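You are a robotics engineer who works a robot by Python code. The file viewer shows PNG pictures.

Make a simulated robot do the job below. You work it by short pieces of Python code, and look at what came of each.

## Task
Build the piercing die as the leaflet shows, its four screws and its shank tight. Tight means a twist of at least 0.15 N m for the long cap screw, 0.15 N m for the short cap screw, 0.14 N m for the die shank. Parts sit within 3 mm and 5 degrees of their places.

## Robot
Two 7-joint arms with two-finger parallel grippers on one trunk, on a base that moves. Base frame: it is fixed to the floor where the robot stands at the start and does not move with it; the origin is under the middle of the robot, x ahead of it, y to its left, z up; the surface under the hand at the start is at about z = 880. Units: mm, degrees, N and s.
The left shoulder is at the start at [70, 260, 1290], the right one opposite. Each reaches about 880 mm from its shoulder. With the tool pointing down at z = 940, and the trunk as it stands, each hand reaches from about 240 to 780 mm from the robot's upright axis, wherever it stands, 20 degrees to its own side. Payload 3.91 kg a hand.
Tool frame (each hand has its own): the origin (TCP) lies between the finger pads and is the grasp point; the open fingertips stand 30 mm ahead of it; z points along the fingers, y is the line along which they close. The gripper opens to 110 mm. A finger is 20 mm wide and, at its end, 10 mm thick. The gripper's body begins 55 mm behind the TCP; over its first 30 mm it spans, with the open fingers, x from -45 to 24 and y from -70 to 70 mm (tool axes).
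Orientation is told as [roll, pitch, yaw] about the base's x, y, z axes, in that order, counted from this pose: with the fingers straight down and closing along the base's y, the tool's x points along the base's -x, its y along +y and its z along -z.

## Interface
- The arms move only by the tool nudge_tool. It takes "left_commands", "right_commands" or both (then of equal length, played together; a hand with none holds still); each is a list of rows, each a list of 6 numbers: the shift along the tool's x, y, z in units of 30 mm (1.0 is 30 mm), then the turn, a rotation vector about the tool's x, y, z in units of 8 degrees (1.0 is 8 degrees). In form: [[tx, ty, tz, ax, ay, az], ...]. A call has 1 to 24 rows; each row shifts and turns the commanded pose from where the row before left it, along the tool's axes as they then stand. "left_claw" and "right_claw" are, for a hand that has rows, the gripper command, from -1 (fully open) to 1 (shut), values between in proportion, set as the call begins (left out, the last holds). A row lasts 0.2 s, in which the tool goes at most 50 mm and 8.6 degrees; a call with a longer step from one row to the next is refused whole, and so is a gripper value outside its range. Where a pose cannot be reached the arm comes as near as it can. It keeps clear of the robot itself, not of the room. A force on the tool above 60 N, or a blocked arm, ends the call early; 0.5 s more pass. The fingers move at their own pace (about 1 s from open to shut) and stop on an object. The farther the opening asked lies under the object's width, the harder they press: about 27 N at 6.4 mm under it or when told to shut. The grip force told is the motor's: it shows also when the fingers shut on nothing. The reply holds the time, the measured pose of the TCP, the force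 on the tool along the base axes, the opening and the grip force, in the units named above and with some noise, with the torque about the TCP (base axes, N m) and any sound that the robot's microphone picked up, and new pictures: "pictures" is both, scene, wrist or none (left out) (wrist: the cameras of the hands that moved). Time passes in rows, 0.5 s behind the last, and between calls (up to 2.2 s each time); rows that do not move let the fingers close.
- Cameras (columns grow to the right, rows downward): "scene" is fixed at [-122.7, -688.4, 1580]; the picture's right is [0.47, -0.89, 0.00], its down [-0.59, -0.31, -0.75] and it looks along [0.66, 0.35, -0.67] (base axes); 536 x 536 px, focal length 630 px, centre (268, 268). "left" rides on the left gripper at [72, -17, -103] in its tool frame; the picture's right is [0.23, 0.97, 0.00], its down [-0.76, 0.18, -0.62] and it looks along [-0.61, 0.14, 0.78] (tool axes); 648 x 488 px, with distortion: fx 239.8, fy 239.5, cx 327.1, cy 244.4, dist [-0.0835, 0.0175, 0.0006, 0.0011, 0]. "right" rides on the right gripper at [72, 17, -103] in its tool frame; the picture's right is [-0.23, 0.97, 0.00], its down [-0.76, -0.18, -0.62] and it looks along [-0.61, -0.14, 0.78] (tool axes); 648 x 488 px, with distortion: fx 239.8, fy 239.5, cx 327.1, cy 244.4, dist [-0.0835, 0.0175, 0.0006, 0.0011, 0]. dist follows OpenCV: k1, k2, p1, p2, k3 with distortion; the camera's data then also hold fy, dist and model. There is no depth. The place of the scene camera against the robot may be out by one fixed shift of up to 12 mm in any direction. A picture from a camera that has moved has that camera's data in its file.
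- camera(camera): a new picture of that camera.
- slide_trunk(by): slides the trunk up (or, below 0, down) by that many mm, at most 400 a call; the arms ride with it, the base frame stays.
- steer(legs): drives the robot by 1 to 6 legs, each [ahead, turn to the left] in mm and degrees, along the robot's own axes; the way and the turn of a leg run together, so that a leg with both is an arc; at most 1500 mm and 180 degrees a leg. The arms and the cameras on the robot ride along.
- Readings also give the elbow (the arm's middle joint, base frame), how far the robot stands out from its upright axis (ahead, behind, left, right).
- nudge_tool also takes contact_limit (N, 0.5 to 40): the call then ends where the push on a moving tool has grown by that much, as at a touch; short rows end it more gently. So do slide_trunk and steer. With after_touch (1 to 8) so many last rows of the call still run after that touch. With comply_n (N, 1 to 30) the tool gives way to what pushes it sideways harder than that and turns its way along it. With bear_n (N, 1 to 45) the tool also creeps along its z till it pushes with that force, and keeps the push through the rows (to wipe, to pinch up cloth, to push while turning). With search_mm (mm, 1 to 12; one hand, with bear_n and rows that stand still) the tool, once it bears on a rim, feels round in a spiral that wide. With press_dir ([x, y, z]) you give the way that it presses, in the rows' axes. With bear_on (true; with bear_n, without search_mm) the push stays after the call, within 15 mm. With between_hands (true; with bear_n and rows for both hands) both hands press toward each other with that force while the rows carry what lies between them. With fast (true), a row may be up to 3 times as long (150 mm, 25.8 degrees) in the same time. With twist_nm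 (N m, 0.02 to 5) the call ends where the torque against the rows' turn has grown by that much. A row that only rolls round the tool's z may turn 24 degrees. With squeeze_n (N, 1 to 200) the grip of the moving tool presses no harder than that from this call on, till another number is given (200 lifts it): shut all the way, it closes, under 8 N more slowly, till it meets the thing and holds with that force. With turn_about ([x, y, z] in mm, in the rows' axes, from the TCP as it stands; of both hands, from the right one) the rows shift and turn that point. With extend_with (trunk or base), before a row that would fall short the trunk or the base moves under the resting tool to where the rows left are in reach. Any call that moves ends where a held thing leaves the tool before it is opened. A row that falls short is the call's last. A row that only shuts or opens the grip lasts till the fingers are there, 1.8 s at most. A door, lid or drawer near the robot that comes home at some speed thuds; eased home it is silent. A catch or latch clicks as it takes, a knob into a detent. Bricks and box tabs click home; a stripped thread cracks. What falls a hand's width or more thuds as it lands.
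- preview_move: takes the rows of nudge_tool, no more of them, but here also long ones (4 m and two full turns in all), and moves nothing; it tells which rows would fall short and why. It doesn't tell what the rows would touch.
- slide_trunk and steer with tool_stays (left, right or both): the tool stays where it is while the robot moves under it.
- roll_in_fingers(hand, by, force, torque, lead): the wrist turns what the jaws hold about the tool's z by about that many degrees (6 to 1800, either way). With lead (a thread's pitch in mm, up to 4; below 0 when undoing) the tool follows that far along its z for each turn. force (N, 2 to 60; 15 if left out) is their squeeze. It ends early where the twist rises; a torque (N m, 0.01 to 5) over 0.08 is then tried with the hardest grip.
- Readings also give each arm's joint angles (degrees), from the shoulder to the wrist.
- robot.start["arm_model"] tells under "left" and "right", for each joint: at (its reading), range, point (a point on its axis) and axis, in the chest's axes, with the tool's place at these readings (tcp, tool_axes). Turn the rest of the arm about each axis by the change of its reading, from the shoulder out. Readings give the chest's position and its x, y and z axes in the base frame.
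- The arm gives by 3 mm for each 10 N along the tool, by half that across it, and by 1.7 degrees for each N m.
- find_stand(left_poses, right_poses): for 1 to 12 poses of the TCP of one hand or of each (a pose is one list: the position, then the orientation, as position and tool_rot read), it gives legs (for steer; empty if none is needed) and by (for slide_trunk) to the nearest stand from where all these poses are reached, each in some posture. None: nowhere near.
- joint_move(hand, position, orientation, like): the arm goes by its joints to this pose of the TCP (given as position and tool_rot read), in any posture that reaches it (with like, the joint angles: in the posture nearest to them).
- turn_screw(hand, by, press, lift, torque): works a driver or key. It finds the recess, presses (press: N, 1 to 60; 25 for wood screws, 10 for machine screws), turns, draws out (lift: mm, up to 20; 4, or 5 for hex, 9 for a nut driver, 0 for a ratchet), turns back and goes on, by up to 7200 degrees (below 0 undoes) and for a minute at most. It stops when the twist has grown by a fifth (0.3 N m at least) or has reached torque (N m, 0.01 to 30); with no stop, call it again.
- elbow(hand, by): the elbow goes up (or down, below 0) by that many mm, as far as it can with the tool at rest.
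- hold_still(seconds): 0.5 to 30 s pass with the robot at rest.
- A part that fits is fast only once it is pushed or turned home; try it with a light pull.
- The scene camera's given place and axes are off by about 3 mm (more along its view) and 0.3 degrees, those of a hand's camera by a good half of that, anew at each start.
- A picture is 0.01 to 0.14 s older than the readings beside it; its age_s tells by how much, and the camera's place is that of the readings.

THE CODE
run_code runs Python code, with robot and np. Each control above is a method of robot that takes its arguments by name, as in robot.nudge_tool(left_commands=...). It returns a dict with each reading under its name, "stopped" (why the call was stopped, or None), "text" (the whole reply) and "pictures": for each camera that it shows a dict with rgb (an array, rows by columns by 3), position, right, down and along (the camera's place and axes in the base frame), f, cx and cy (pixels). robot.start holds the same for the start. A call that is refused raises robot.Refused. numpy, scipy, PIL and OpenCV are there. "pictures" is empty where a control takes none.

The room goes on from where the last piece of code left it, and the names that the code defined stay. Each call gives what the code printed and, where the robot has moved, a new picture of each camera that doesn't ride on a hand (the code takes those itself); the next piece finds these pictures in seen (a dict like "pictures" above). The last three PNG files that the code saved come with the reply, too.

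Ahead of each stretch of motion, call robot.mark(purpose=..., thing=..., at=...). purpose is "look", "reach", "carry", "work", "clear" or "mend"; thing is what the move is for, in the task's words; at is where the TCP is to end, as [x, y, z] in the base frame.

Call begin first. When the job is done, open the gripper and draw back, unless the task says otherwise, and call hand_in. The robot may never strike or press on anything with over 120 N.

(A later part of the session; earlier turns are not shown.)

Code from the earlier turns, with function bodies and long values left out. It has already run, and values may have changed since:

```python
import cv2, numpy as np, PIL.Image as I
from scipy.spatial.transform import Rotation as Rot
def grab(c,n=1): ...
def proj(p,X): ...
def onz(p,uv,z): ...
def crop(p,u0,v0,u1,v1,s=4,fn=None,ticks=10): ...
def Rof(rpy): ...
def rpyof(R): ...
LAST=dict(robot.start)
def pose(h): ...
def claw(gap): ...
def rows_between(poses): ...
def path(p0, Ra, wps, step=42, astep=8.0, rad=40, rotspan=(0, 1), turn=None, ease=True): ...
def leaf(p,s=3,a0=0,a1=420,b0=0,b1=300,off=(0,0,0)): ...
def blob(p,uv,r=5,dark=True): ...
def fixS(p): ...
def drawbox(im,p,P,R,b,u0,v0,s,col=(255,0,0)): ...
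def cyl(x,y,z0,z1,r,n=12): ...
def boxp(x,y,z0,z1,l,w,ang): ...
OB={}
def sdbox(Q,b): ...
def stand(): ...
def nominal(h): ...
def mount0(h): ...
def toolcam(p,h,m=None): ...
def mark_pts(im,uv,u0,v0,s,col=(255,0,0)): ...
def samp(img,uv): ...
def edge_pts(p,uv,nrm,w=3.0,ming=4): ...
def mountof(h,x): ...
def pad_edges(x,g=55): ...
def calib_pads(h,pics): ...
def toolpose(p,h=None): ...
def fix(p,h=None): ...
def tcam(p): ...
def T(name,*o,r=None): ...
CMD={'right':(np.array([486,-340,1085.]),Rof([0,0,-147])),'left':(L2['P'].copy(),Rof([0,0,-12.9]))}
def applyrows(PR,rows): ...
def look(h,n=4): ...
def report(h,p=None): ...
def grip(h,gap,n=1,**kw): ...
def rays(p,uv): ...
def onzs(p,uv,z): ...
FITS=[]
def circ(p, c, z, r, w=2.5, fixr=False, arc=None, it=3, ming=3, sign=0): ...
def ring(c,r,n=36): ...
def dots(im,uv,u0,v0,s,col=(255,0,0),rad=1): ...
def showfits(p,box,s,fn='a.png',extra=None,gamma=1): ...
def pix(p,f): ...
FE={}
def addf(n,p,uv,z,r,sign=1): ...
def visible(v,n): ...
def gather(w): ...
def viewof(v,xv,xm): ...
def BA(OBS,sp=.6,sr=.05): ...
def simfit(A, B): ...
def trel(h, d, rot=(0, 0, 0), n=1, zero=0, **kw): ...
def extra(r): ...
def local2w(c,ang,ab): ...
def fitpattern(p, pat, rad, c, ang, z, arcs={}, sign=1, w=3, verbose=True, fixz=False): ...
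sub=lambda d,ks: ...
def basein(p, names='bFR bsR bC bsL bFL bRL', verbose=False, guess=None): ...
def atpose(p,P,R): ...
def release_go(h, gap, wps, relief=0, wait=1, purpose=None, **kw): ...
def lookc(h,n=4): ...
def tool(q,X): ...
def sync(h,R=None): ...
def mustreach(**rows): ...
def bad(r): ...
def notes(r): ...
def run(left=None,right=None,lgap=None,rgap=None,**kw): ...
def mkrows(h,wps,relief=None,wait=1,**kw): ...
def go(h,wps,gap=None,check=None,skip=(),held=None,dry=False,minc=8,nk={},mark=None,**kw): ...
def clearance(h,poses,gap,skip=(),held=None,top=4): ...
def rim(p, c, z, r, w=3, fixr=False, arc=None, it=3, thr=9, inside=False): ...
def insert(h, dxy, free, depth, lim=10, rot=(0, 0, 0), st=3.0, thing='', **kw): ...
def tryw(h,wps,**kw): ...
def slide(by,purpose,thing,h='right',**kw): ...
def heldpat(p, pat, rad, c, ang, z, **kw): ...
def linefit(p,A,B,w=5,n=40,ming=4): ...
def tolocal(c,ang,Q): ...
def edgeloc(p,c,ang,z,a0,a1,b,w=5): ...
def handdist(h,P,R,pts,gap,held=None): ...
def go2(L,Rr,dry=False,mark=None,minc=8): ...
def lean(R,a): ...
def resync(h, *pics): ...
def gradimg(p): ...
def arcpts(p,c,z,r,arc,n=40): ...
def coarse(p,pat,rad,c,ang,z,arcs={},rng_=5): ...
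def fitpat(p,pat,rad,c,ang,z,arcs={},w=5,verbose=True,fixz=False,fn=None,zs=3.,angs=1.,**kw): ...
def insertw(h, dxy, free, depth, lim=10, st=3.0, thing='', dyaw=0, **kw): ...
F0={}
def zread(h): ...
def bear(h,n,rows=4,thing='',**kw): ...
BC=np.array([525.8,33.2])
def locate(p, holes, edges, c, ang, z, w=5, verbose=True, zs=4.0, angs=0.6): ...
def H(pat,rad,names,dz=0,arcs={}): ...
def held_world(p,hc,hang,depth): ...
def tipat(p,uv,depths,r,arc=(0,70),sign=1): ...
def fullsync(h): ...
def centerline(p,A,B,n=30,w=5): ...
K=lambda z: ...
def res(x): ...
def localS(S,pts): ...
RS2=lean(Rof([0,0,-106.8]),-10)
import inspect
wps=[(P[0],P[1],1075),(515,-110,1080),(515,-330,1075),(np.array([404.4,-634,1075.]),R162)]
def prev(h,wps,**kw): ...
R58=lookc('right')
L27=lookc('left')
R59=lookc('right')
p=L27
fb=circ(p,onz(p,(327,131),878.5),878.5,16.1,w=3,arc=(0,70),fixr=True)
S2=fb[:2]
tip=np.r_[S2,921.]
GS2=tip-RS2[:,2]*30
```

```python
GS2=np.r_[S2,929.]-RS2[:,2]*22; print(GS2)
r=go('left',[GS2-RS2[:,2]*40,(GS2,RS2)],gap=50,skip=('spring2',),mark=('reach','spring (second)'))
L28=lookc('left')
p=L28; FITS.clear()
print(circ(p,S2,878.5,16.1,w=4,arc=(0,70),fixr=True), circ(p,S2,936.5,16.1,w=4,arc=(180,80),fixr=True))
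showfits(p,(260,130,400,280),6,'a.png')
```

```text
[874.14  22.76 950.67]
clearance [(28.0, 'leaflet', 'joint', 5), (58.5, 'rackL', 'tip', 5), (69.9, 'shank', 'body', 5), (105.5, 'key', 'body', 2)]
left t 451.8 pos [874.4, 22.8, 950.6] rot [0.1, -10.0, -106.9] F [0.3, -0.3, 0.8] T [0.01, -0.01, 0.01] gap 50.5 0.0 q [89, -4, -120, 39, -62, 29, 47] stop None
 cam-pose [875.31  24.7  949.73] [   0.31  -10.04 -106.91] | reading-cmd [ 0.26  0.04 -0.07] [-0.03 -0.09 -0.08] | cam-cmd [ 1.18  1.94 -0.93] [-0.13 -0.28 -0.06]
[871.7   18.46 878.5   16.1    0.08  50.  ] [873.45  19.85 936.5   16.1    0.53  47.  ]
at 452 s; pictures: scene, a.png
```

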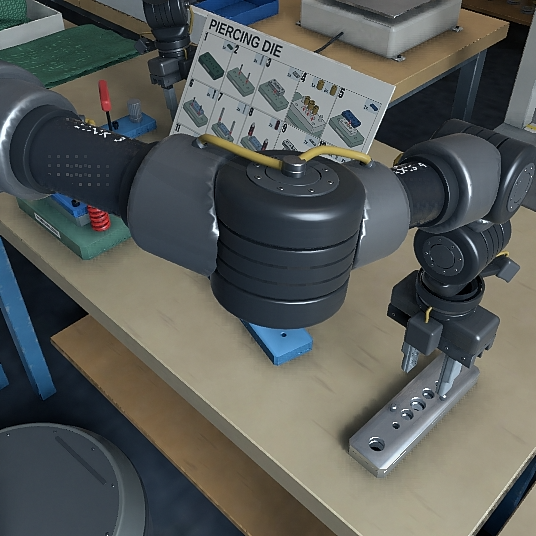

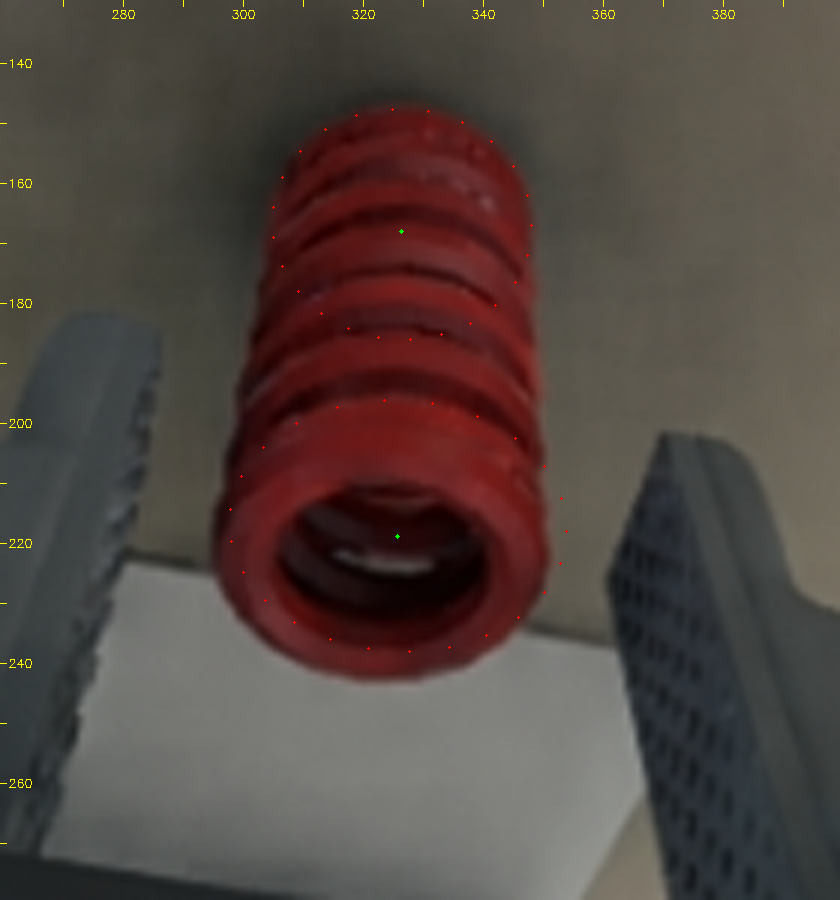

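```python
G=GS2+[-1.1,-.4,0]
r=go('left',[(G,RS2)],gap=0,check=50,skip=('spring2',))
r=grip('left',0)
OB.pop('spring2',None)
E=np.array([550.1,114.3,0])+(G-np.r_[S2+[-1.2,-.4],0])*[1,1,0]+[0,0,1122]; print(E)
wps=[G+[0,3,50],(800,105,1100),(680,135,1125),(E,RS2)]
tryw('left',wps)
```

```text
clearance [(27.2, 'leaflet', 'joint', 1), (58.5, 'rackL', 'tip', 0), (69.9, 'shank', 'body', 0), (104.9, 'key', 'body', 1)]
left t 453.1 pos [874.2, 22.5, 948.8] rot [0.1, -9.9, -106.9] F [0.2, -0.7, -0.3] T [0.02, 0.01, -0.01] gap 31.0 27.4 q [89, -4, -120, 39, -62, 29, 47] stop None
left t 453.3 pos [874.2, 22.4, 948.8] rot [0.1, -9.9, -106.9] F [0.4, 0.0, -1.3] T [0.0, 0.02, -0.04] gap 31.0 26.6 q [89, -4, -120, 39, -62, 29, 47] stop None
  >> left_mean force: [0.14, 0.23, -0.44]
  >> right_mean force: [-0.31, 0.09, -0.19]
[ 551.3   117.96 1122.  ]
clearance [(27.2, 'leaflet', 'joint', 0), (39.0, 'key', 'tip', 6), (61.1, 'pilA', 'tip', 11), (61.2, 'rackL', 'tip', 0)]
12 rows ok
at 453 s; pictures: scene
```

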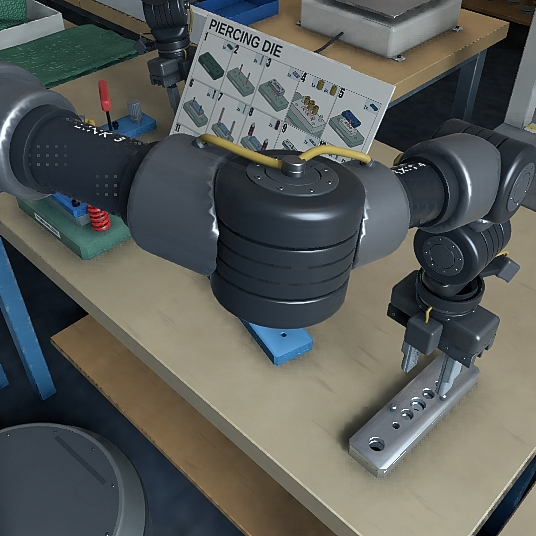

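```python
print((np.r_[S2,878.5]-G)@RS2)
wps=[G+[0,4,55],(810,115,1100),(680,160,1125),(E,RS2)]
r=go('left',wps,held=[-20,28,-17,17,10,77],skip=('rackL',),mark=('carry','spring (second)'))
L29=lookc('left')
I.fromarray(crop(L29,240,70,420,250,5)).save('a.png')
```

```text
[ 9.46  0.94 71.61]
clearance [(12.7, 'pilA', 'held', 13), (24.8, 'key', 'held', 8), (27.2, 'leaflet', 'joint', 0), (38.6, 'shank', 'held', 3)]
left t 456.4 pos [552.6, 117.5, 1120.7] rot [0.0, -9.9, -106.8] F [-0.7, 0.5, -1.9] T [0.04, -0.04, 0.0] gap 31.0 27.2 q [112, 18, -94, 142, -66, 10, 124] stop None
 cam-pose [ 551.84  119.33 1120.54] [   0.04   -9.97 -106.87] | reading-cmd [ 1.3  -0.46 -1.3 ] [ 0.1  -0.03 -0.  ] | cam-cmd [ 0.54  1.37 -1.46] [ 0.02 -0.05 -0.06]
at 456 s; pictures: scene, a.png
```

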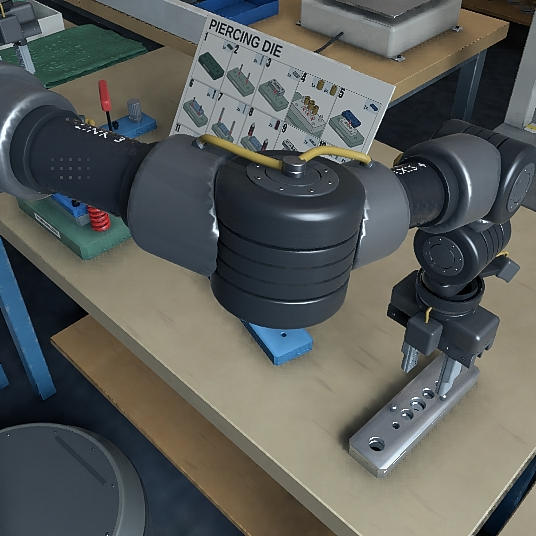

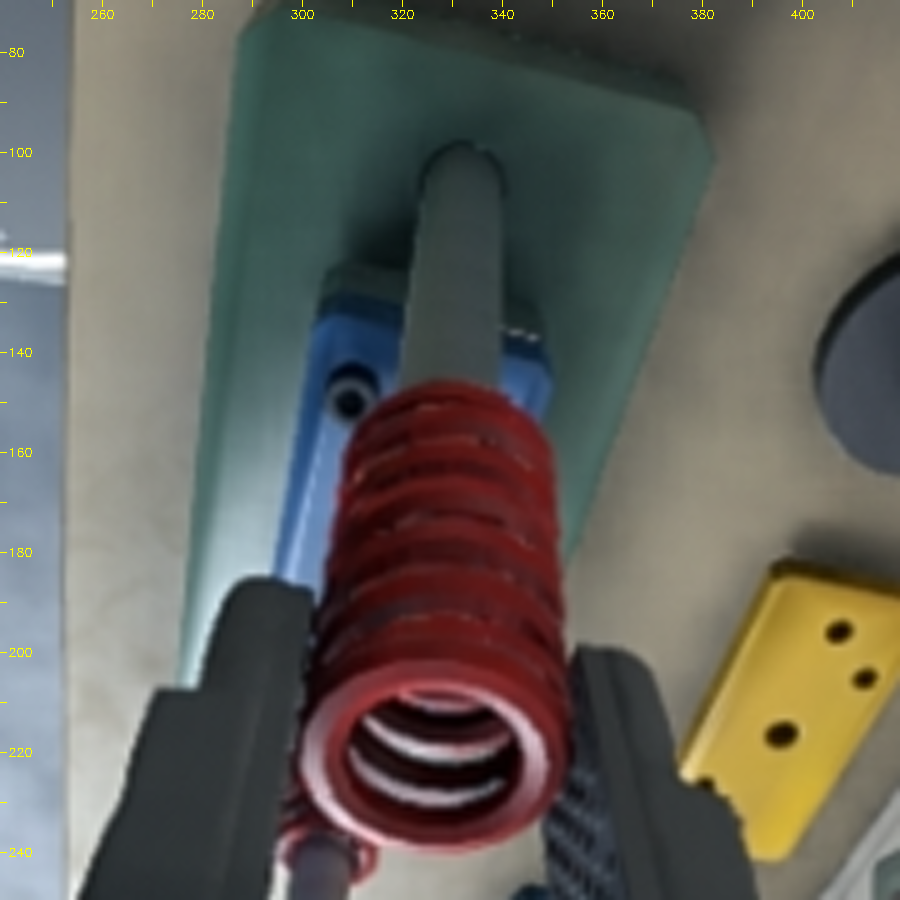

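```python
p=L29; FITS.clear()
f=circ(p,onz(p,(332,106),909),909,9.4,w=2,arc=(0,80),fixr=True); print('foot',f)
for dz in (-1.5,0,1.5):
    zb=1122-(950.67-878.5)+dz; zt=zb+58
    print(circ(p,onz(p,(329,165),zb),zb,16.1,w=4,arc=(0,70),fixr=True), circ(p,onz(p,(326.5,218),zt),zt,16.1,w=4,arc=(180,80),fixr=True))
showfits(p,(290,85,365,255),5,'a.png',extra=proj(p,np.array([[f[0]+s*9*RS2[0,1],f[1]+s*9*RS2[1,1],z] for s in (-1,1) for z in np.arange(910,1031,12)])))
```

```text
foot [549.81 112.94 909.     9.4    0.23  50.  ]
[ 550.72  114.09 1048.33   16.1     0.13   50.  ] [ 550.36  111.57 1106.33   16.1     0.29   49.  ]
[ 550.78  114.77 1049.83   16.1     0.14   50.  ] [ 551.67  114.61 1107.83   16.1     0.24   50.  ]
[ 550.83  115.46 1051.33   16.1     0.19   50.  ] [ 551.63  116.22 1109.33   16.1     0.25   50.  ]
at 456 s; pictures: a.png
```

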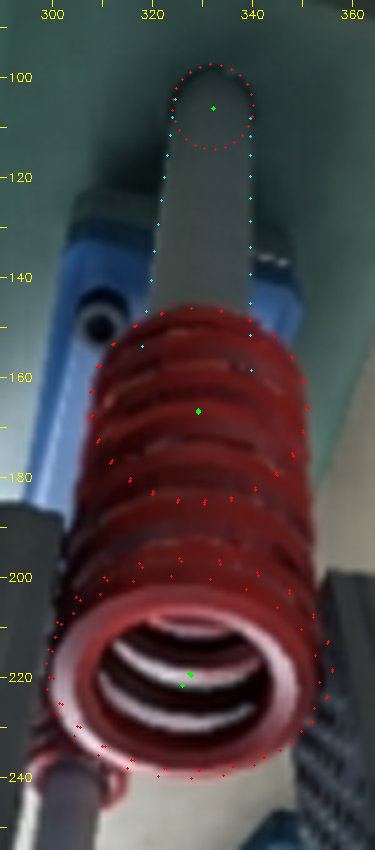

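```python
F0['left']=-1.5
Pend=CMD['left'][0]+[-.9,-1.4,-142]
print({n:handdist('left',Pend,RS2,OB[n],31) for n in ('pilA','stack','scr1','scr2','pun1','key')})
r=insertw('left',(-.9,-1.4),10,132,lim=8,st=6.0,thing='spring (second)')
L30=lookc('left')
I.fromarray(crop(L30,220,100,440,380,3)).save('a.png')
```

```text
{'pilA': (np.float64(3.8897893404016184), 'root'), 'stack': (np.float64(12.814110116312426), 'tip'), 'scr1': (np.float64(111.53565115499724), 'tip'), 'scr2': (np.float64(19.585345850343586), 'tip'), 'pun1': (np.float64(88.26842747256536), 'fing'), 'key': (np.float64(61.915213213440786), 'body')}
left t 463.2 pos [550.2, 114.5, 982.7] rot [0.0, -10.2, -107.0] F [-1.2, -2.4, -0.1] T [-0.14, 0.06, -0.03] gap 31.0 26.6 q [92, 14, -106, 137, -68, -14, 115] stop stopped in row 23 (left hand): the force on the tool changed by as much as was asked; the commanded pose now lies on the row's line, as far along as the tool got
  >> stopped in row 23 (left hand): the force on the tool changed by as much as was asked; the commanded pose now lies on the row's line, as far along as the tool got
went down 138.8 of 142
 cam-pose [551.79 115.4  980.98] [  -0.02  -10.26 -106.76] | reading-cmd [-0.2  -2.06 -0.52] [-0.19  0.06 -0.2 ] | cam-cmd [ 1.39 -1.16 -2.24] [-0.25  0.09  0.04]
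at 463 s; pictures: scene, a.png
```

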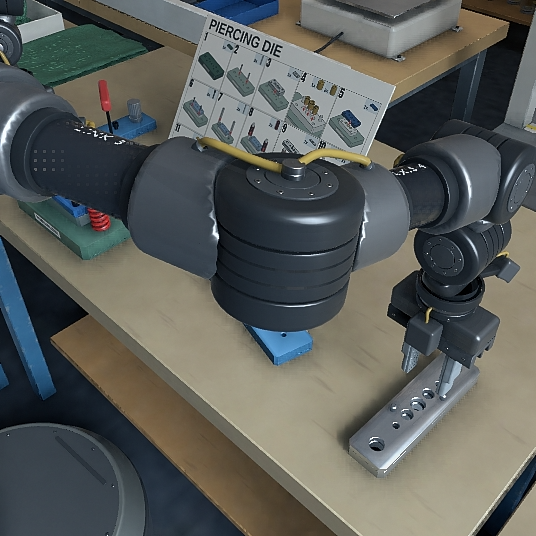

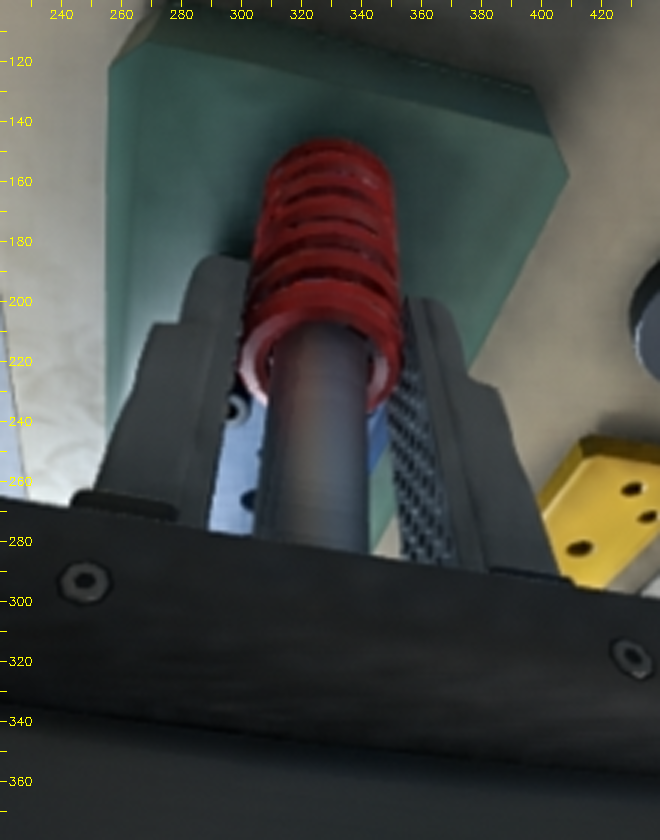

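```python
OB['sprA']=cyl(550.1,114.3,908,969,16.5)
R60=lookc('right'); p=R60
I.fromarray(crop(p,230,0,400,280,4)).save('a.png')
print({k:np.round(v,1) for k,v in FE.items() if k[0]=='h'})
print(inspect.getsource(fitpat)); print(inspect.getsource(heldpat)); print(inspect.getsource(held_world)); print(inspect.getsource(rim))
```

```text
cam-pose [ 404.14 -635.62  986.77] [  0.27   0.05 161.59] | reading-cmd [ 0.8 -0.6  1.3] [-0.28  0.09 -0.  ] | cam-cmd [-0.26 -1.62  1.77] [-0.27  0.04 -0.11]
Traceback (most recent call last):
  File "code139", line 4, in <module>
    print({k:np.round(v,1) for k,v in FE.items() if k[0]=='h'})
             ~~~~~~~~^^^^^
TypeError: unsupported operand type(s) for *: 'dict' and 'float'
at 463 s; pictures: a.png
```

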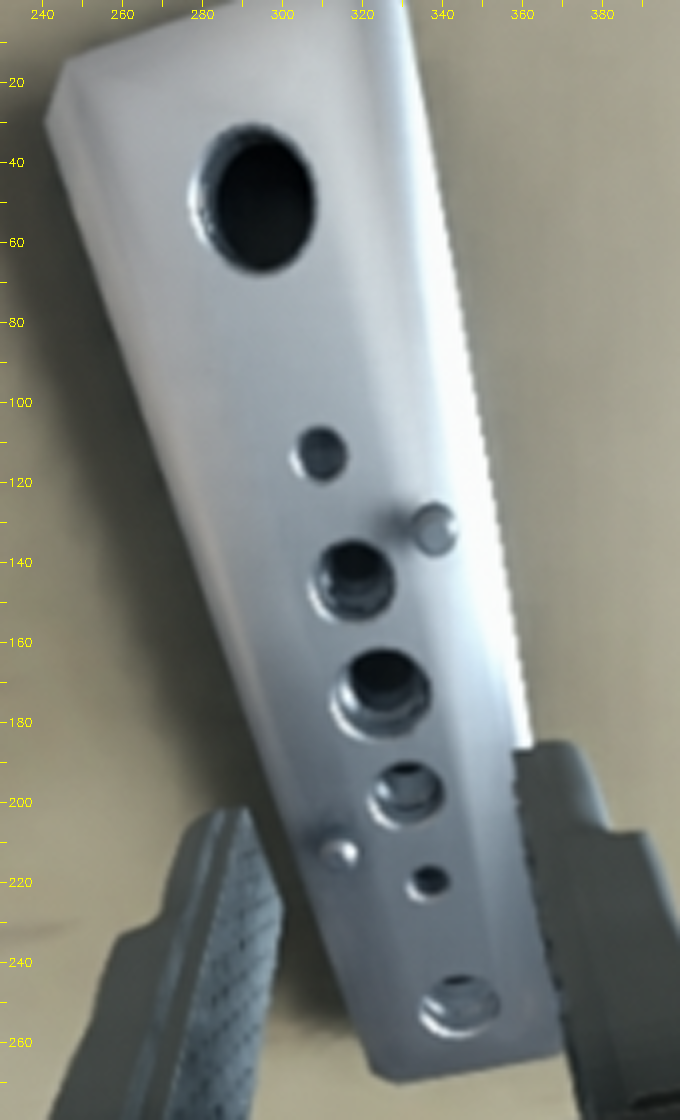

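```python
HP={'h1':(-84,0),'h2':(-46,0),'h3':(-23,0),'h4':(0,0),'h5':(23,0),'h6':(46,0),'h7':(84,0)}
HR={'h1':9.4,'h2':4.2,'h3':7.7,'h4':9.5,'h5':7.7,'h6':4.2,'h7':9.4}
for p in (R58,R60):
    FITS.clear()
    c,a,z=locate(p,H(HP,HR,'h1 h2 h3 h4 h5 h6 h7'),[],(404.4,-634),-18.3,900,zs=10,angs=3)
showfits(p,(230,0,400,280),4,'a.png')
```

```text
located [ 404.61 -633.44] -17.88 898.18 | h1 [-0.14 -0.42] r9.2 h2 [0.09 0.16] r3.9 h3 [0.11 0.06] r7.4 h4 [-0.1   0.01] r9.6 h5 [0.06 0.21] r7.5 h6 [-0.03 -0.05] r4.5 h7 [ 0.   -0.09] r9.5 | edges []
located [ 404.21 -633.04] -17.83 899.08 | h2 [ 0.09 -0.23] r4.0 h3 [ 0.06 -0.01] r7.4 h4 [-0.06  0.04] r9.5 h5 [-0.02  0.12] r7.6 h6 [-0.12  0.28] r4.4 h7 [ 0.09 -0.28] r9.8 | edges []
at 463 s; pictures: a.png
```

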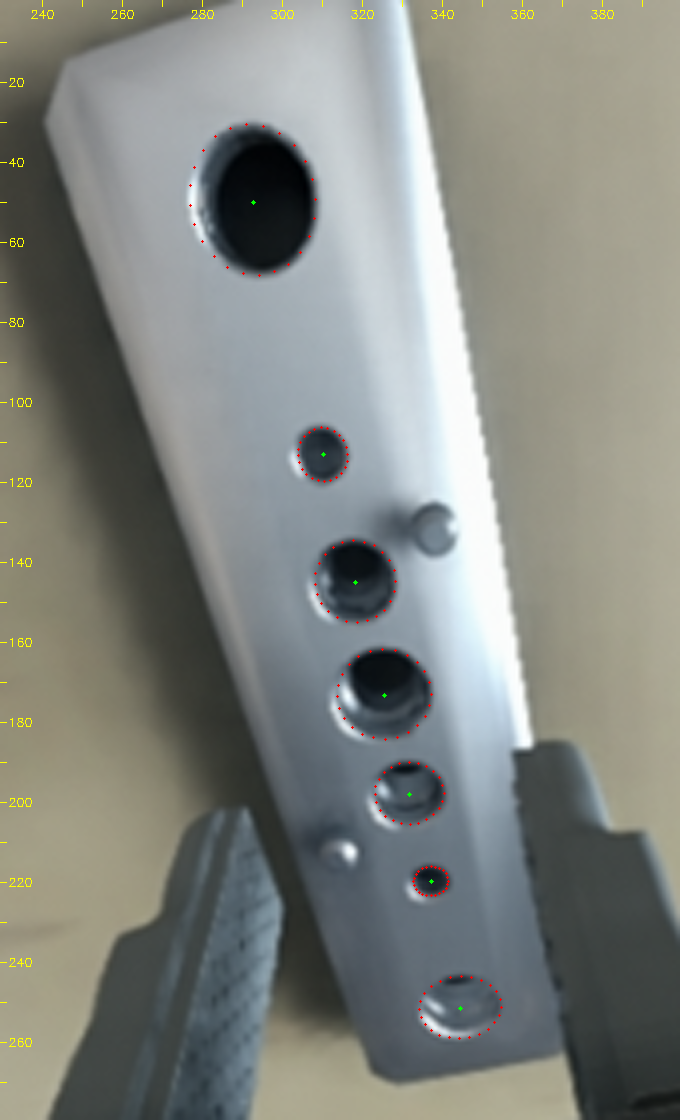

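```python
print([l for l in LAST['text'].split('\n') if 'allow' in l])
RH=Rof([0,0,162.15]); GH=np.array([404.3,-633.1,909.])
RP=Rof([0,0,-175])
P=CMD['left'][0]
Ld=dict(wps=[(P[0],P[1]+2,1078),(600,160,1085),(np.array([688,175,1005.]),RP)],gap=42,skip=('pilA','sprA'),relief=1,wait=2)
Rd=dict(wps=[(GH[0],GH[1],950),(GH,RH)],gap=78,skip=('holder',),delay=3,step=25)
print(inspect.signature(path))
go2(Ld,Rd,dry=True)
```

```text
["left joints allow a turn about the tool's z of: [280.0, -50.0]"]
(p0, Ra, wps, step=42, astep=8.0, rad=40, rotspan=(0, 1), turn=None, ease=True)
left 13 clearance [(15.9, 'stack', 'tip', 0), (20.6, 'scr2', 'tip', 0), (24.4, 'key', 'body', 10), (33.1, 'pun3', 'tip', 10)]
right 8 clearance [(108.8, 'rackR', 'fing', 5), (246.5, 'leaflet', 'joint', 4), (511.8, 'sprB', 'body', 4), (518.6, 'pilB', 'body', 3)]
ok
at 463 s; pictures: scene
```

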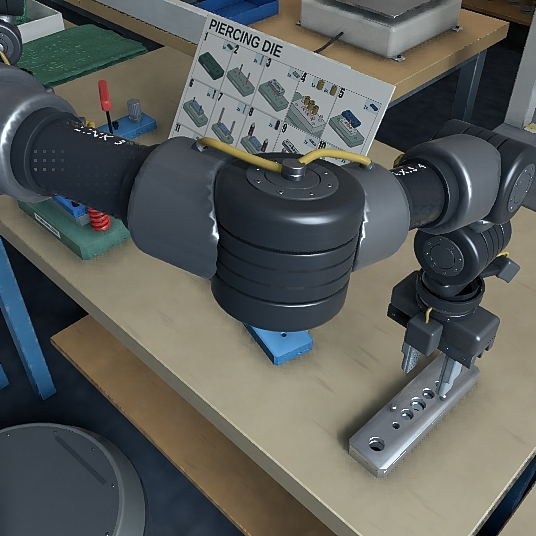

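```python
Ld['rotspan']=(.28,1); Ld['skip']=('sprA',)
r=go2(Ld,Rd,mark=('reach','punch holder','right'),minc=5)
R61=lookc('right'); L31=lookc('left')
p=R61; FITS.clear()
c,a,z=locate(p,H(HP,HR,'h2 h3 h4 h5 h6'),[],(404.3,-633.1),-17.85,899,zs=10,angs=3)
showfits(p,(180,20,470,320),3,'a.png')
I.fromarray(L31['rgb']).save('b.png')
```

```text
left 15 clearance [(8.7, 'pilA', 'body', 0), (15.9, 'stack', 'tip', 0), (20.6, 'scr2', 'tip', 0), (24.4, 'key', 'body', 12)]
right 8 clearance [(108.8, 'rackR', 'fing', 5), (246.5, 'leaflet', 'joint', 4), (511.8, 'sprB', 'body', 4), (518.6, 'pilB', 'body', 3)]
left t 466.7 pos [688.3, 173.3, 1004.1] rot [-0.2, -0.1, -175.1] F [-0.1, -0.4, 1.2] T [-0.04, 0.03, -0.02] gap 42.2 0.0 q [101, 24, -112, 118, -70, 1, 20] stop None
right t 466.7 pos [405.2, -633.4, 909.1] rot [0.3, -0.1, 162.2] F [0.4, 0.4, -0.2] T [0.04, 0.0, -0.02] gap 78.4 0.0 q [92, 82, -119, 81, -63, 4, -86] stop None
 cam-pose [ 405.1  -635.22  908.64] [  0.2   -0.08 162.13] | reading-cmd [ 0.9 -0.3  0.1] [-0.25  0.19  0.05] | cam-cmd [ 0.8  -2.12 -0.36] [-0.17  0.14 -0.02]
 cam-pose [ 688.76  174.29 1003.07] [  -0.07    0.01 -175.04] | reading-cmd [ 0.3 -1.7 -0.9] [ 0.19  0.12 -0.1 ] | cam-cmd [ 0.76 -0.71 -1.93] [ 0.07 -0.   -0.04]
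located [ 404.37 -632.31] -18.4 900.18 | h2 [0.42 0.16] r4.9 h3 [ 0.02 -0.01] r8.2 h4 [-0.21 -0.07] r10.2 h5 [-0.34 -0.35] r8.1 h6 [0.12 0.13] r4.3 | edges []
at 467 s; pictures: scene, a.png, b.png
```

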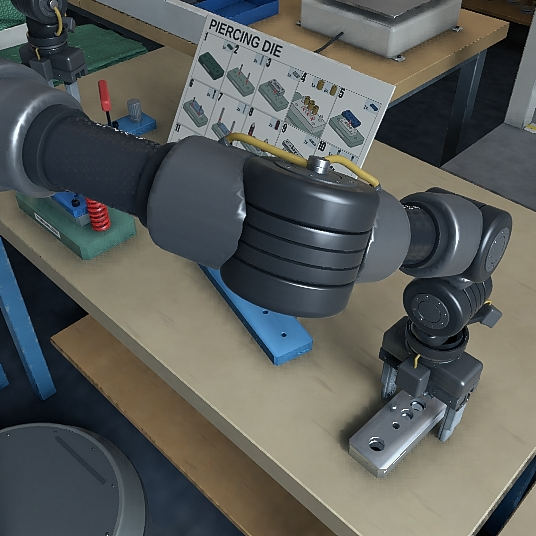

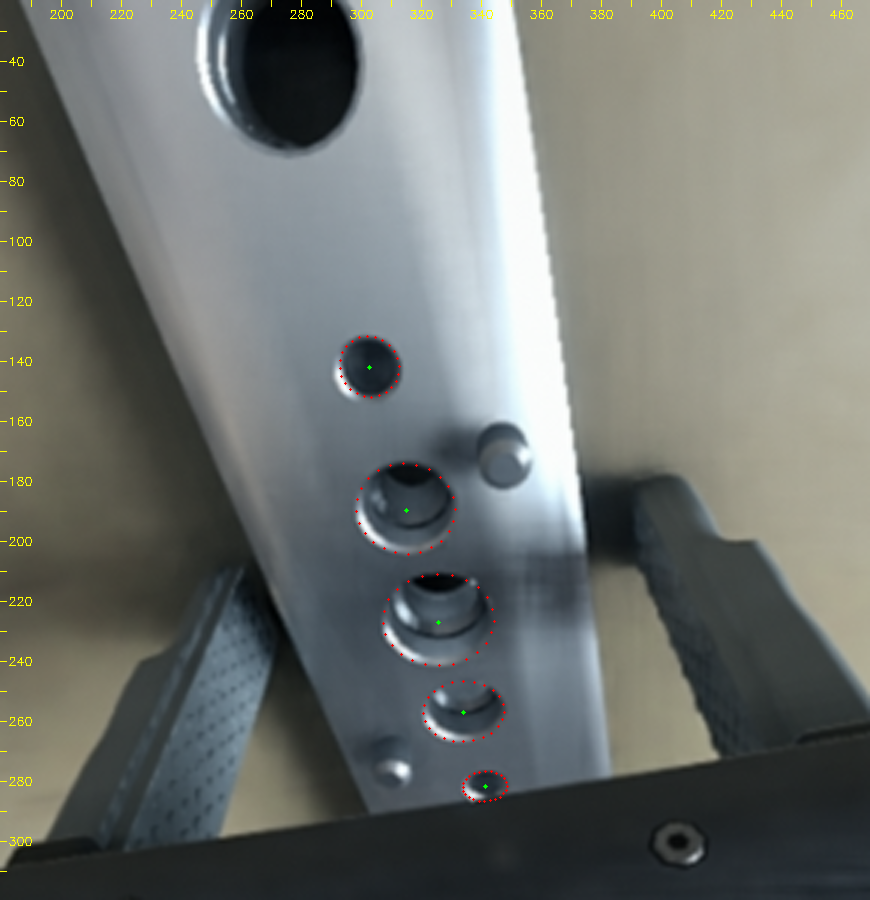

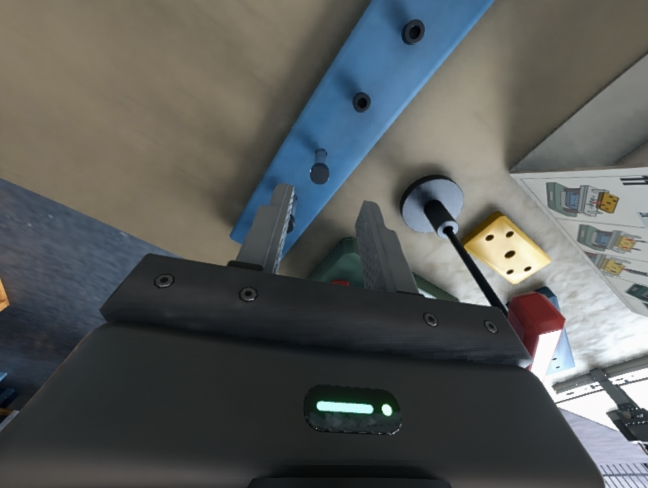

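```python
GH=np.array([404.4,-632.7,909.])
r=go('right',[(GH,RH)],gap=0,check=78,skip=('holder',))
r=grip('right',0)
R62=lookc('right')
OB.pop('holder',None)
robot.mark(purpose='carry',thing='punch holder',at=[404.4,-632.7,929.])
rows=rows_between([(GH+[0,0,d],RH) for d in (0,3,7,12,17,20)])+[[0.]*6]*2
r=run(right=rows); CMD['right']=(GH+[0,0,20],RH)
R63=lookc('right')
I.fromarray(np.hstack([crop(R62,200,20,450,320,2),crop(R63,200,20,450,320,2)])).save('a.png')
```

```text
clearance [(108.4, 'rackR', 'fing', 1), (246.2, 'leaflet', 'joint', 1), (511.4, 'sprB', 'body', 1), (518.3, 'pilB', 'body', 1)]
right t 467.9 pos [404.7, -633.5, 911.6] rot [0.2, -0.1, 162.1] F [1.1, 0.9, 2.5] T [0.1, 0.08, -0.06] gap 56.0 27.1 q [92, 83, -119, 81, -63, 4, -86] stop None
right t 468.2 pos [404.7, -633.5, 911.6] rot [0.2, -0.1, 162.1] F [-0.4, -0.6, 1.6] T [0.21, -0.13, 0.02] gap 56.0 26.7 q [92, 83, -119, 81, -63, 4, -86] stop None
  >> left_mean force: [0.01, 0.1, -0.5]
  >> right_mean force: [-0.17, 0.65, 1.27]
 cam-pose [ 405.21 -635.11  910.69] [  0.17  -0.03 162.14] | reading-cmd [ 0.3 -0.8  2.6] [-0.16  0.16 -0.05] | cam-cmd [ 0.81 -2.41  1.69] [-0.16  0.08 -0.01]
right t 470.4 pos [404.4, -633.7, 931.1] rot [0.2, -0.1, 162.1] F [0.0, 0.0, -6.4] T [0.0, -0.01, 0.02] gap 56.0 27.2 q [95, 84, -117, 82, -68, 3, -86] stop None
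  >> left_mean force: [0.03, 0.04, -0.11]
  >> right_mean force: [-0.08, -0.01, -6.41]
 cam-pose [ 402.91 -633.35  930.22] [ -0.01  -0.09 162.12] | reading-cmd [ 0.  -1.   2.1] [-0.16  0.16 -0.05] | cam-cmd [-1.49 -0.65  1.22] [ 0.04  0.08 -0.03]
at 470 s; pictures: scene, a.png
```

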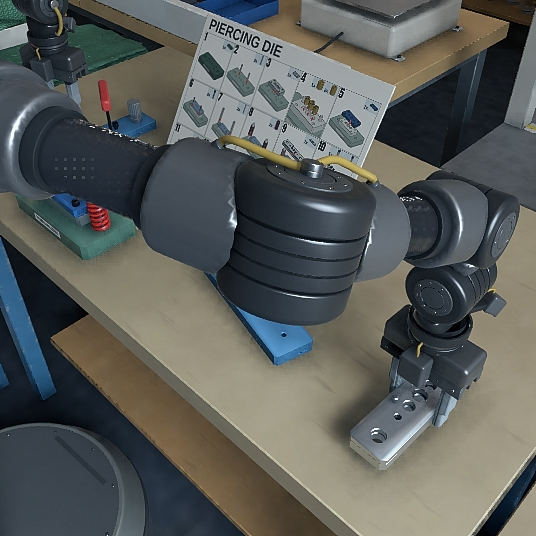

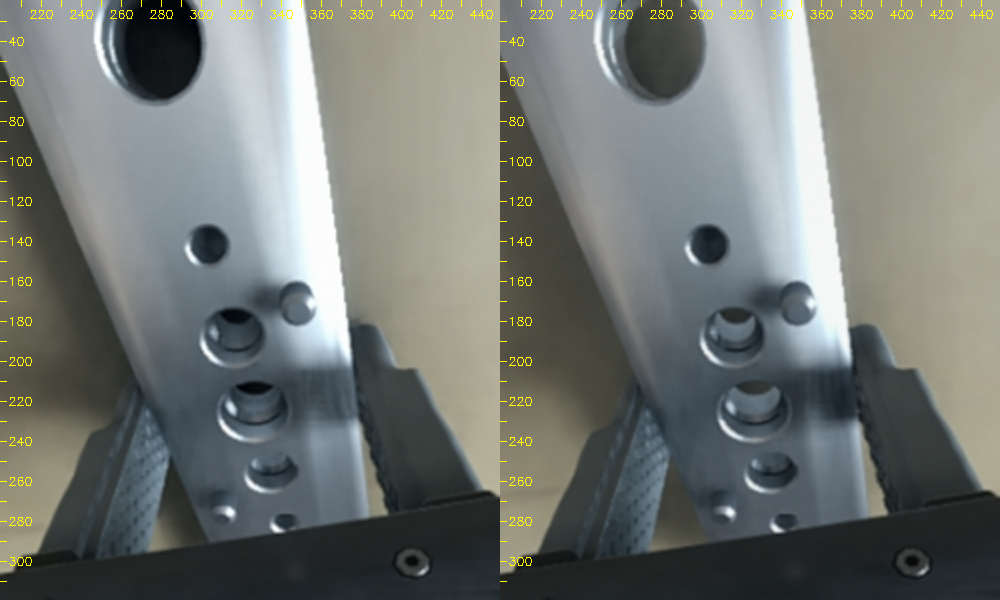

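```python
q,hc,hang,hz=heldpat(R63,{k:np.array(HP[k],float) for k in 'h2 h3 h4 h5 h6'.split()},{'h2':4.8,'h3':8.2,'h4':10.1,'h5':8.1,'h6':4.5},(0,0),0,-9.3)
R73=Rof([0,0,73.15]); HELDH=[-112,112,-28,28,0,33]
wps=[(415,-610,985),(500,-400,1075),(550,-200,1092),(535,-40,1092),(np.array([525.7,33.5,1078.]),R73)]
tryw('right',wps,held=HELDH,rotspan=(.08,.85))
```

```text
pattern [-1.12  0.58] -0.33 -10.41 | h2 [ 0.02 -0.21] r4.6 h3 [-0.01  0.07] r8.4 h4 [0.01 0.23] r10.4 h5 [-0.02 -0.06] r8.2 h6 [ 0.01 -0.01] r4.9
clearance [(15.0, 'pilA', 'held', 20), (15.0, 'pilB', 'held', 20), (44.5, 'key', 'held', 16), (76.0, 'sprA', 'held', 20)]
20 rows ok
at 470 s; pictures: scene
```

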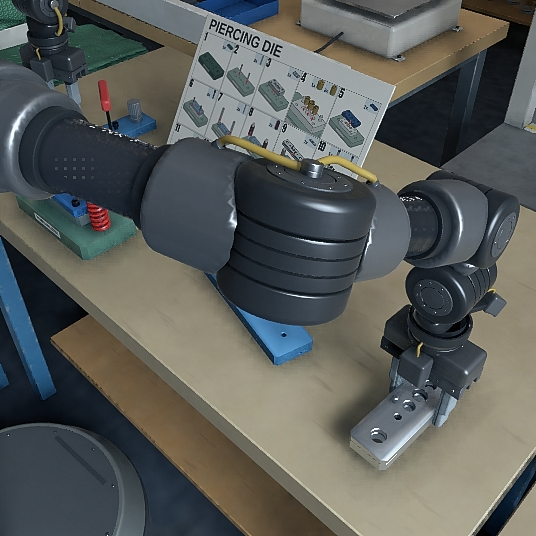

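```python
r=go('right',wps,held=HELDH,rotspan=(.08,.85),mark=('carry','punch holder'))
R64=lookc('right')
I.fromarray(R64['rgb']).save('b.png')
I.fromarray(crop(R64,180,0,470,300,3)).save('a.png')
```

```text
clearance [(15.0, 'pilA', 'held', 20), (15.0, 'pilB', 'held', 20), (44.5, 'key', 'held', 16), (76.0, 'sprA', 'held', 20)]
right t 475.5 pos [526.9, 33.9, 1076.5] rot [-0.2, 0.5, 73.3] F [-0.4, 0.0, -6.4] T [0.01, 0.04, -0.04] gap 56.0 26.6 q [115, -5, -103, 128, -64, 10, 136] stop None
 cam-pose [ 524.75   31.36 1076.  ] [-0.14  0.51 73.3 ] | reading-cmd [ 1.2  0.4 -1.5] [-0.54 -0.05  0.15] | cam-cmd [-0.95 -2.14 -2.  ] [-0.53  0.01  0.16]
at 475 s; pictures: scene, b.png, a.png
```

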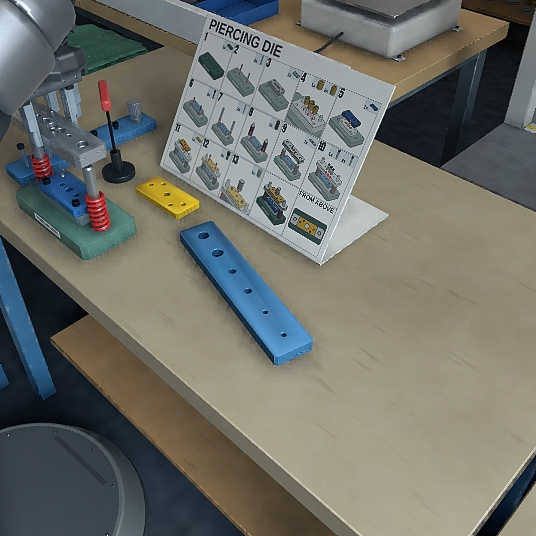

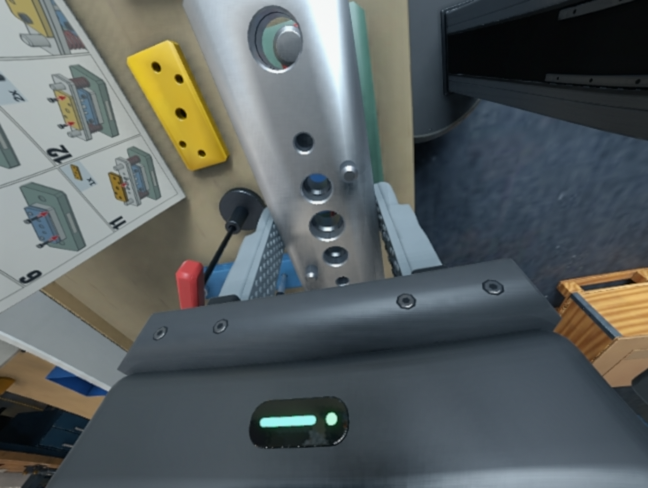

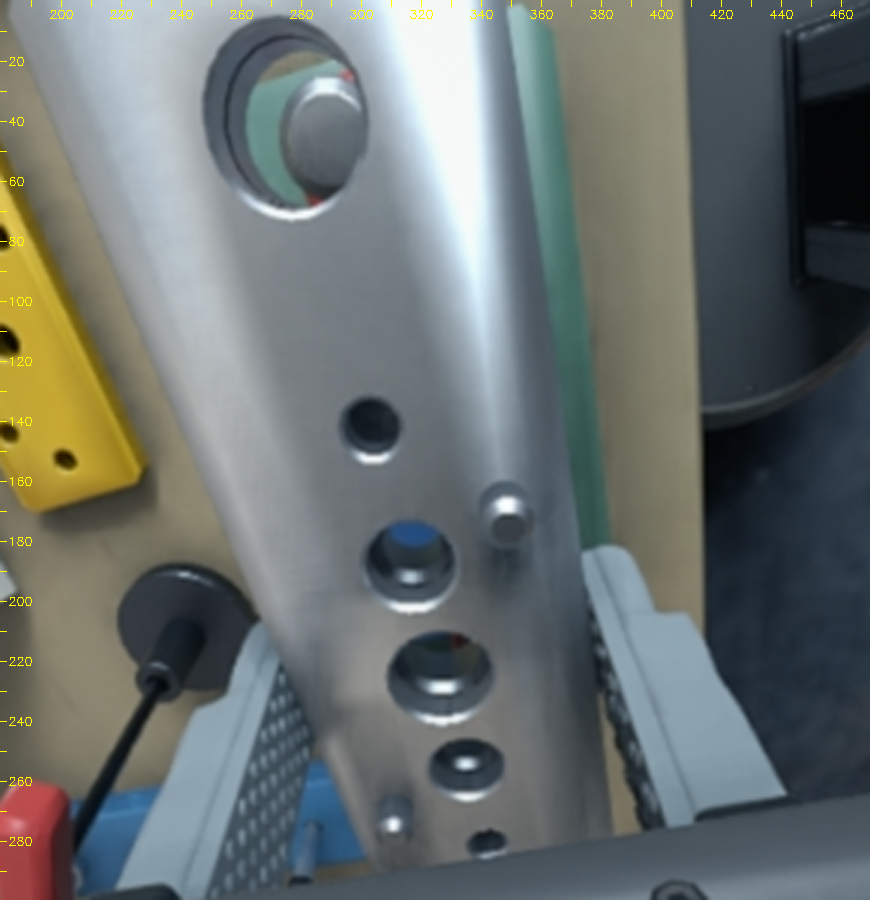

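```python
p=R64; FITS.clear()
q=atpose(p,np.zeros(3),np.diag([1.,-1,-1]))
for d in (9.5,10.4):
    print('hole7',rim(q,(83.5,.5),-d,10.2,w=2), circ(q,(83.5,.5),-d-22,9.4,w=3,arc=(0,70),sign=-1))
q,hc,hang,hz=heldpat(p,{k:np.array(HP[k],float) for k in 'h2 h3 h4 h5 h6 h7'.split()},{'h2':4.8,'h3':8.2,'h4':10.1,'h5':8.1,'h6':4.7,'h7':10.2},(-.5,.3),0,-10)
for z in (1028,1030,1032):
    print('pillar',circ(p,onz(p,(288,46),z),z,9,w=3,arc=(180,70),sign=1),circ(p,onz(p,(288,46),z+1.8),z+1.8,7,w=2.5))
showfits(p,(235,0,320,85),10,'a.png')
```

```text
hole7 [83.07 -0.04 -9.5  10.04  0.03 60.  ] [ 84.48   3.47 -31.5   11.3    0.08  33.  ]
hole7 [ 83.16   0.1  -10.4   10.12   0.03  60.  ] [ 84.57   3.64 -32.4   11.38   0.07  34.  ]
pattern [-0.93  0.32] -0.18 -9.94 | h2 [ 0.34 -0.12] r4.6 h3 [0.01 0.13] r8.3 h4 [-0.02  0.03] r10.2 h5 [-0.07  0.04] r8.3 h6 [-0.09 -0.24] r4.7 h7 [0.03 0.03] r10.1
pillar [ 500.95  -46.15 1028.      9.37    0.05   47.  ] [ 502.89  -46.51 1029.8     7.25    0.21   55.  ]
pillar [ 500.8   -45.94 1030.      9.24    0.05   47.  ] [ 502.71  -46.29 1031.8     7.14    0.2    55.  ]
pillar [ 500.63  -45.71 1032.      9.13    0.04   47.  ] [ 502.53  -46.05 1033.8     7.04    0.2    55.  ]
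at 475 s; pictures: a.png
```

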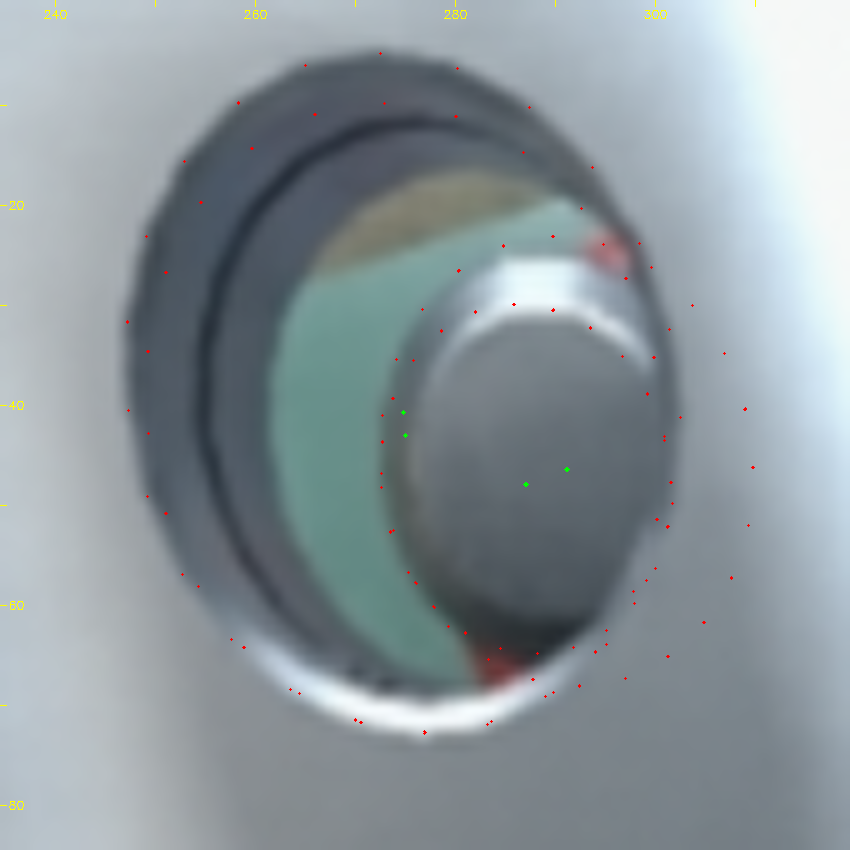

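```python
FITS.clear()
f=circ(p,(500.8,-45.9),1030,9.0,w=1.5,arc=(170,75),sign=1,fixr=True); print(f)
e=edgeloc(p,BC,73.15,910,-95,20,-55,w=5)
X,ang=held_world(p,hc,hang,32); print('holder centre',X,ang)
h7=p['P']+p['R']@[83.1,-.05,32]; print('h7',h7)
Rpick=Rot.from_matrix([R62['R'],R61['R']]).mean().as_matrix()
nrm=p['R']@Rpick.T@[0,0,1]; print('holder normal',nrm,np.degrees(nrm[:2]))
showfits(p,(330,0,400,190),4,'a.png',extra=e)
```

```text
[ 500.97  -46.17 1030.      9.      0.06   46.  ]
edge b=-55.33 slope -0.09 deg res 0.12 n 40
holder centre [ 526.28   34.   1045.99] -106.87552440951444
h7 [ 501.88  -46.41 1046.74]
holder normal [-0.    0.01  1.  ] [-0.21  0.67]
at 475 s; pictures: a.png
```

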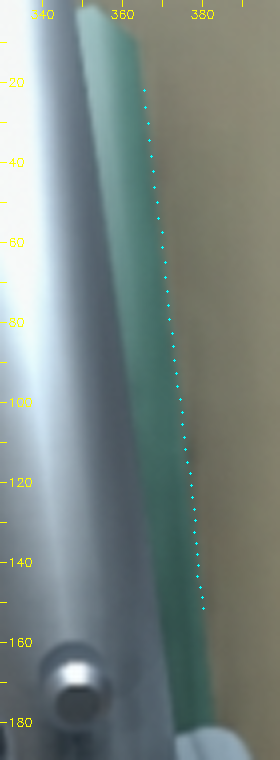

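```python
def insertR(h,dxy,drv,free,depth,lim=10,st=3.0,thing='',**kw):
    P,R=CMD[h]; R1=Rot.from_rotvec(drv,degrees=True).as_matrix()@R
    P1=P+np.array([dxy[0],dxy[1],-free]); n=min(22,max(1,int(np.ceil(depth/st))))
    ps=[(P,R),(P1,R1)]+[(P1-[0,0,depth*t],R1) for t in np.arange(1,n+1)/n]
    rows=rows_between(ps); mustreach(**{h:rows})
    robot.mark(purpose='work',thing=thing,at=[round(float(v),1) for v in ps[-1][0]])
    zz=lambda:(pose(h)[0][2]+fix(grab(h))['P'][2])/2
    z0=zz(); r=run(**{h:rows},contact_limit=lim,**kw); z1=zz()
    df=r[h+'_wrist_force'][2]-F0.get(h,0)
    CMD[h]=(np.r_[P1[:2],P[2]-(z0-z1)-0.3*df*(df>2)],R1) if bad(r) else ps[-1]
    print('went down',round(z0-z1,1),'of',free+depth); return r
drv=np.array([.58,.18,.06]); Ra=Rot.from_rotvec(drv,degrees=True).as_matrix()@p['R']
h7n=p['P']+Ra@[83.1,-.05,32]; d=np.array([500.97,-46.3])-h7n[:2]; print(d)
F0['right']=-6.4
r=insertR('right',d,drv,8,74,lim=10,st=3.4,thing='punch holder')
R65=lookc('right')
I.fromarray(crop(R65,180,0,470,300,3)).save('a.png')
```

```text
[-0.9  -0.19]
right t 480.5 pos [525.7, 32.5, 1005.6] rot [0.5, -0.3, 73.3] F [-0.2, -0.1, -5.2] T [0.15, -0.1, -0.08] gap 56.0 27.0 q [105, -8, -111, 125, -62, 0, 134] stop stopped in row 22 (right hand): the force on the tool changed by as much as was asked; the commanded pose now lies on the row's line, as far along as the tool got
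  >> stopped in row 22 (right hand): the force on the tool changed by as much as was asked; the commanded pose now lies on the row's line, as far along as the tool got
went down 71.3 of 82
 cam-pose [ 523.72   33.03 1004.35] [ 0.48 -0.23 73.25] | reading-cmd [ 0.9  -0.81 -1.13] [-0.15  0.21  0.09] | cam-cmd [-1.09 -0.28 -2.37] [-0.22  0.22  0.04]
at 481 s; pictures: scene, a.png
```

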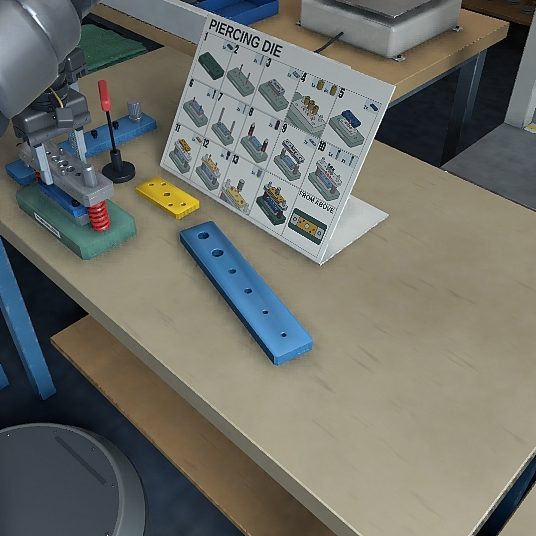

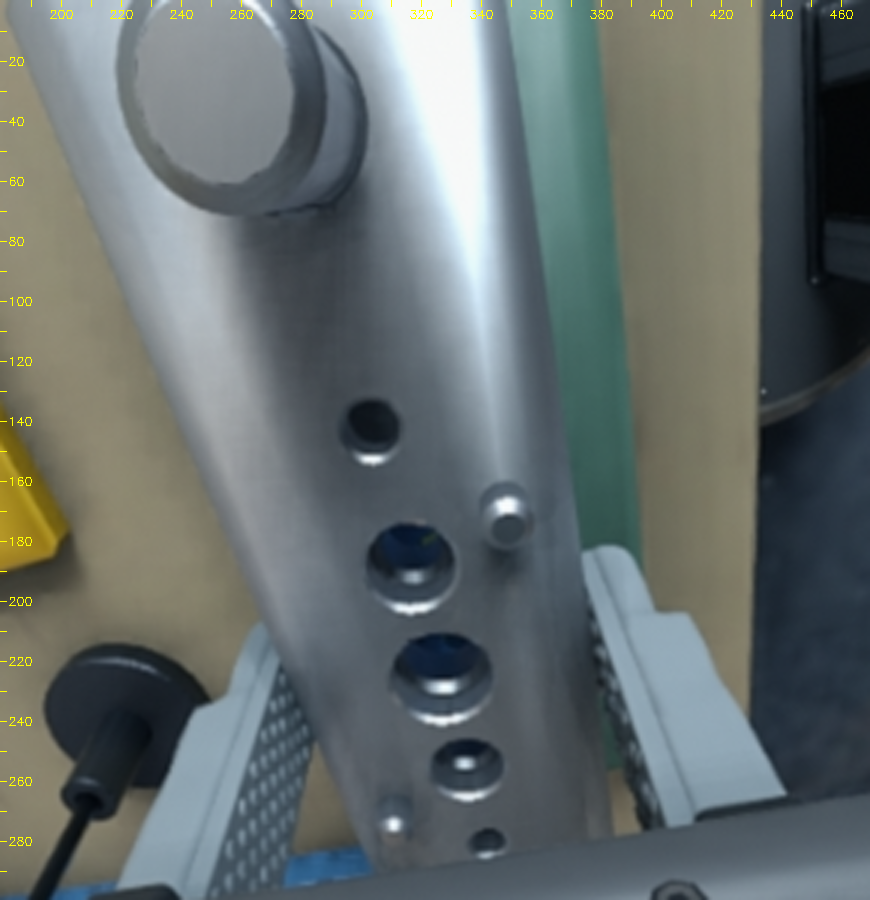

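```python
S=fixS(grab('scene')) if 'fixS' in globals() else seen['scene']
im=crop(S,0,90,150,270,6)
dots(im,proj(S,np.array([[501.3,-47.2,z] for z in (908.5,968.5,973,995,1030)])+[-15,-8,0]),0,90,6,(0,255,255),2)
I.fromarray(im).save('a.png')
```

```text
at 481 s; pictures: a.png
```

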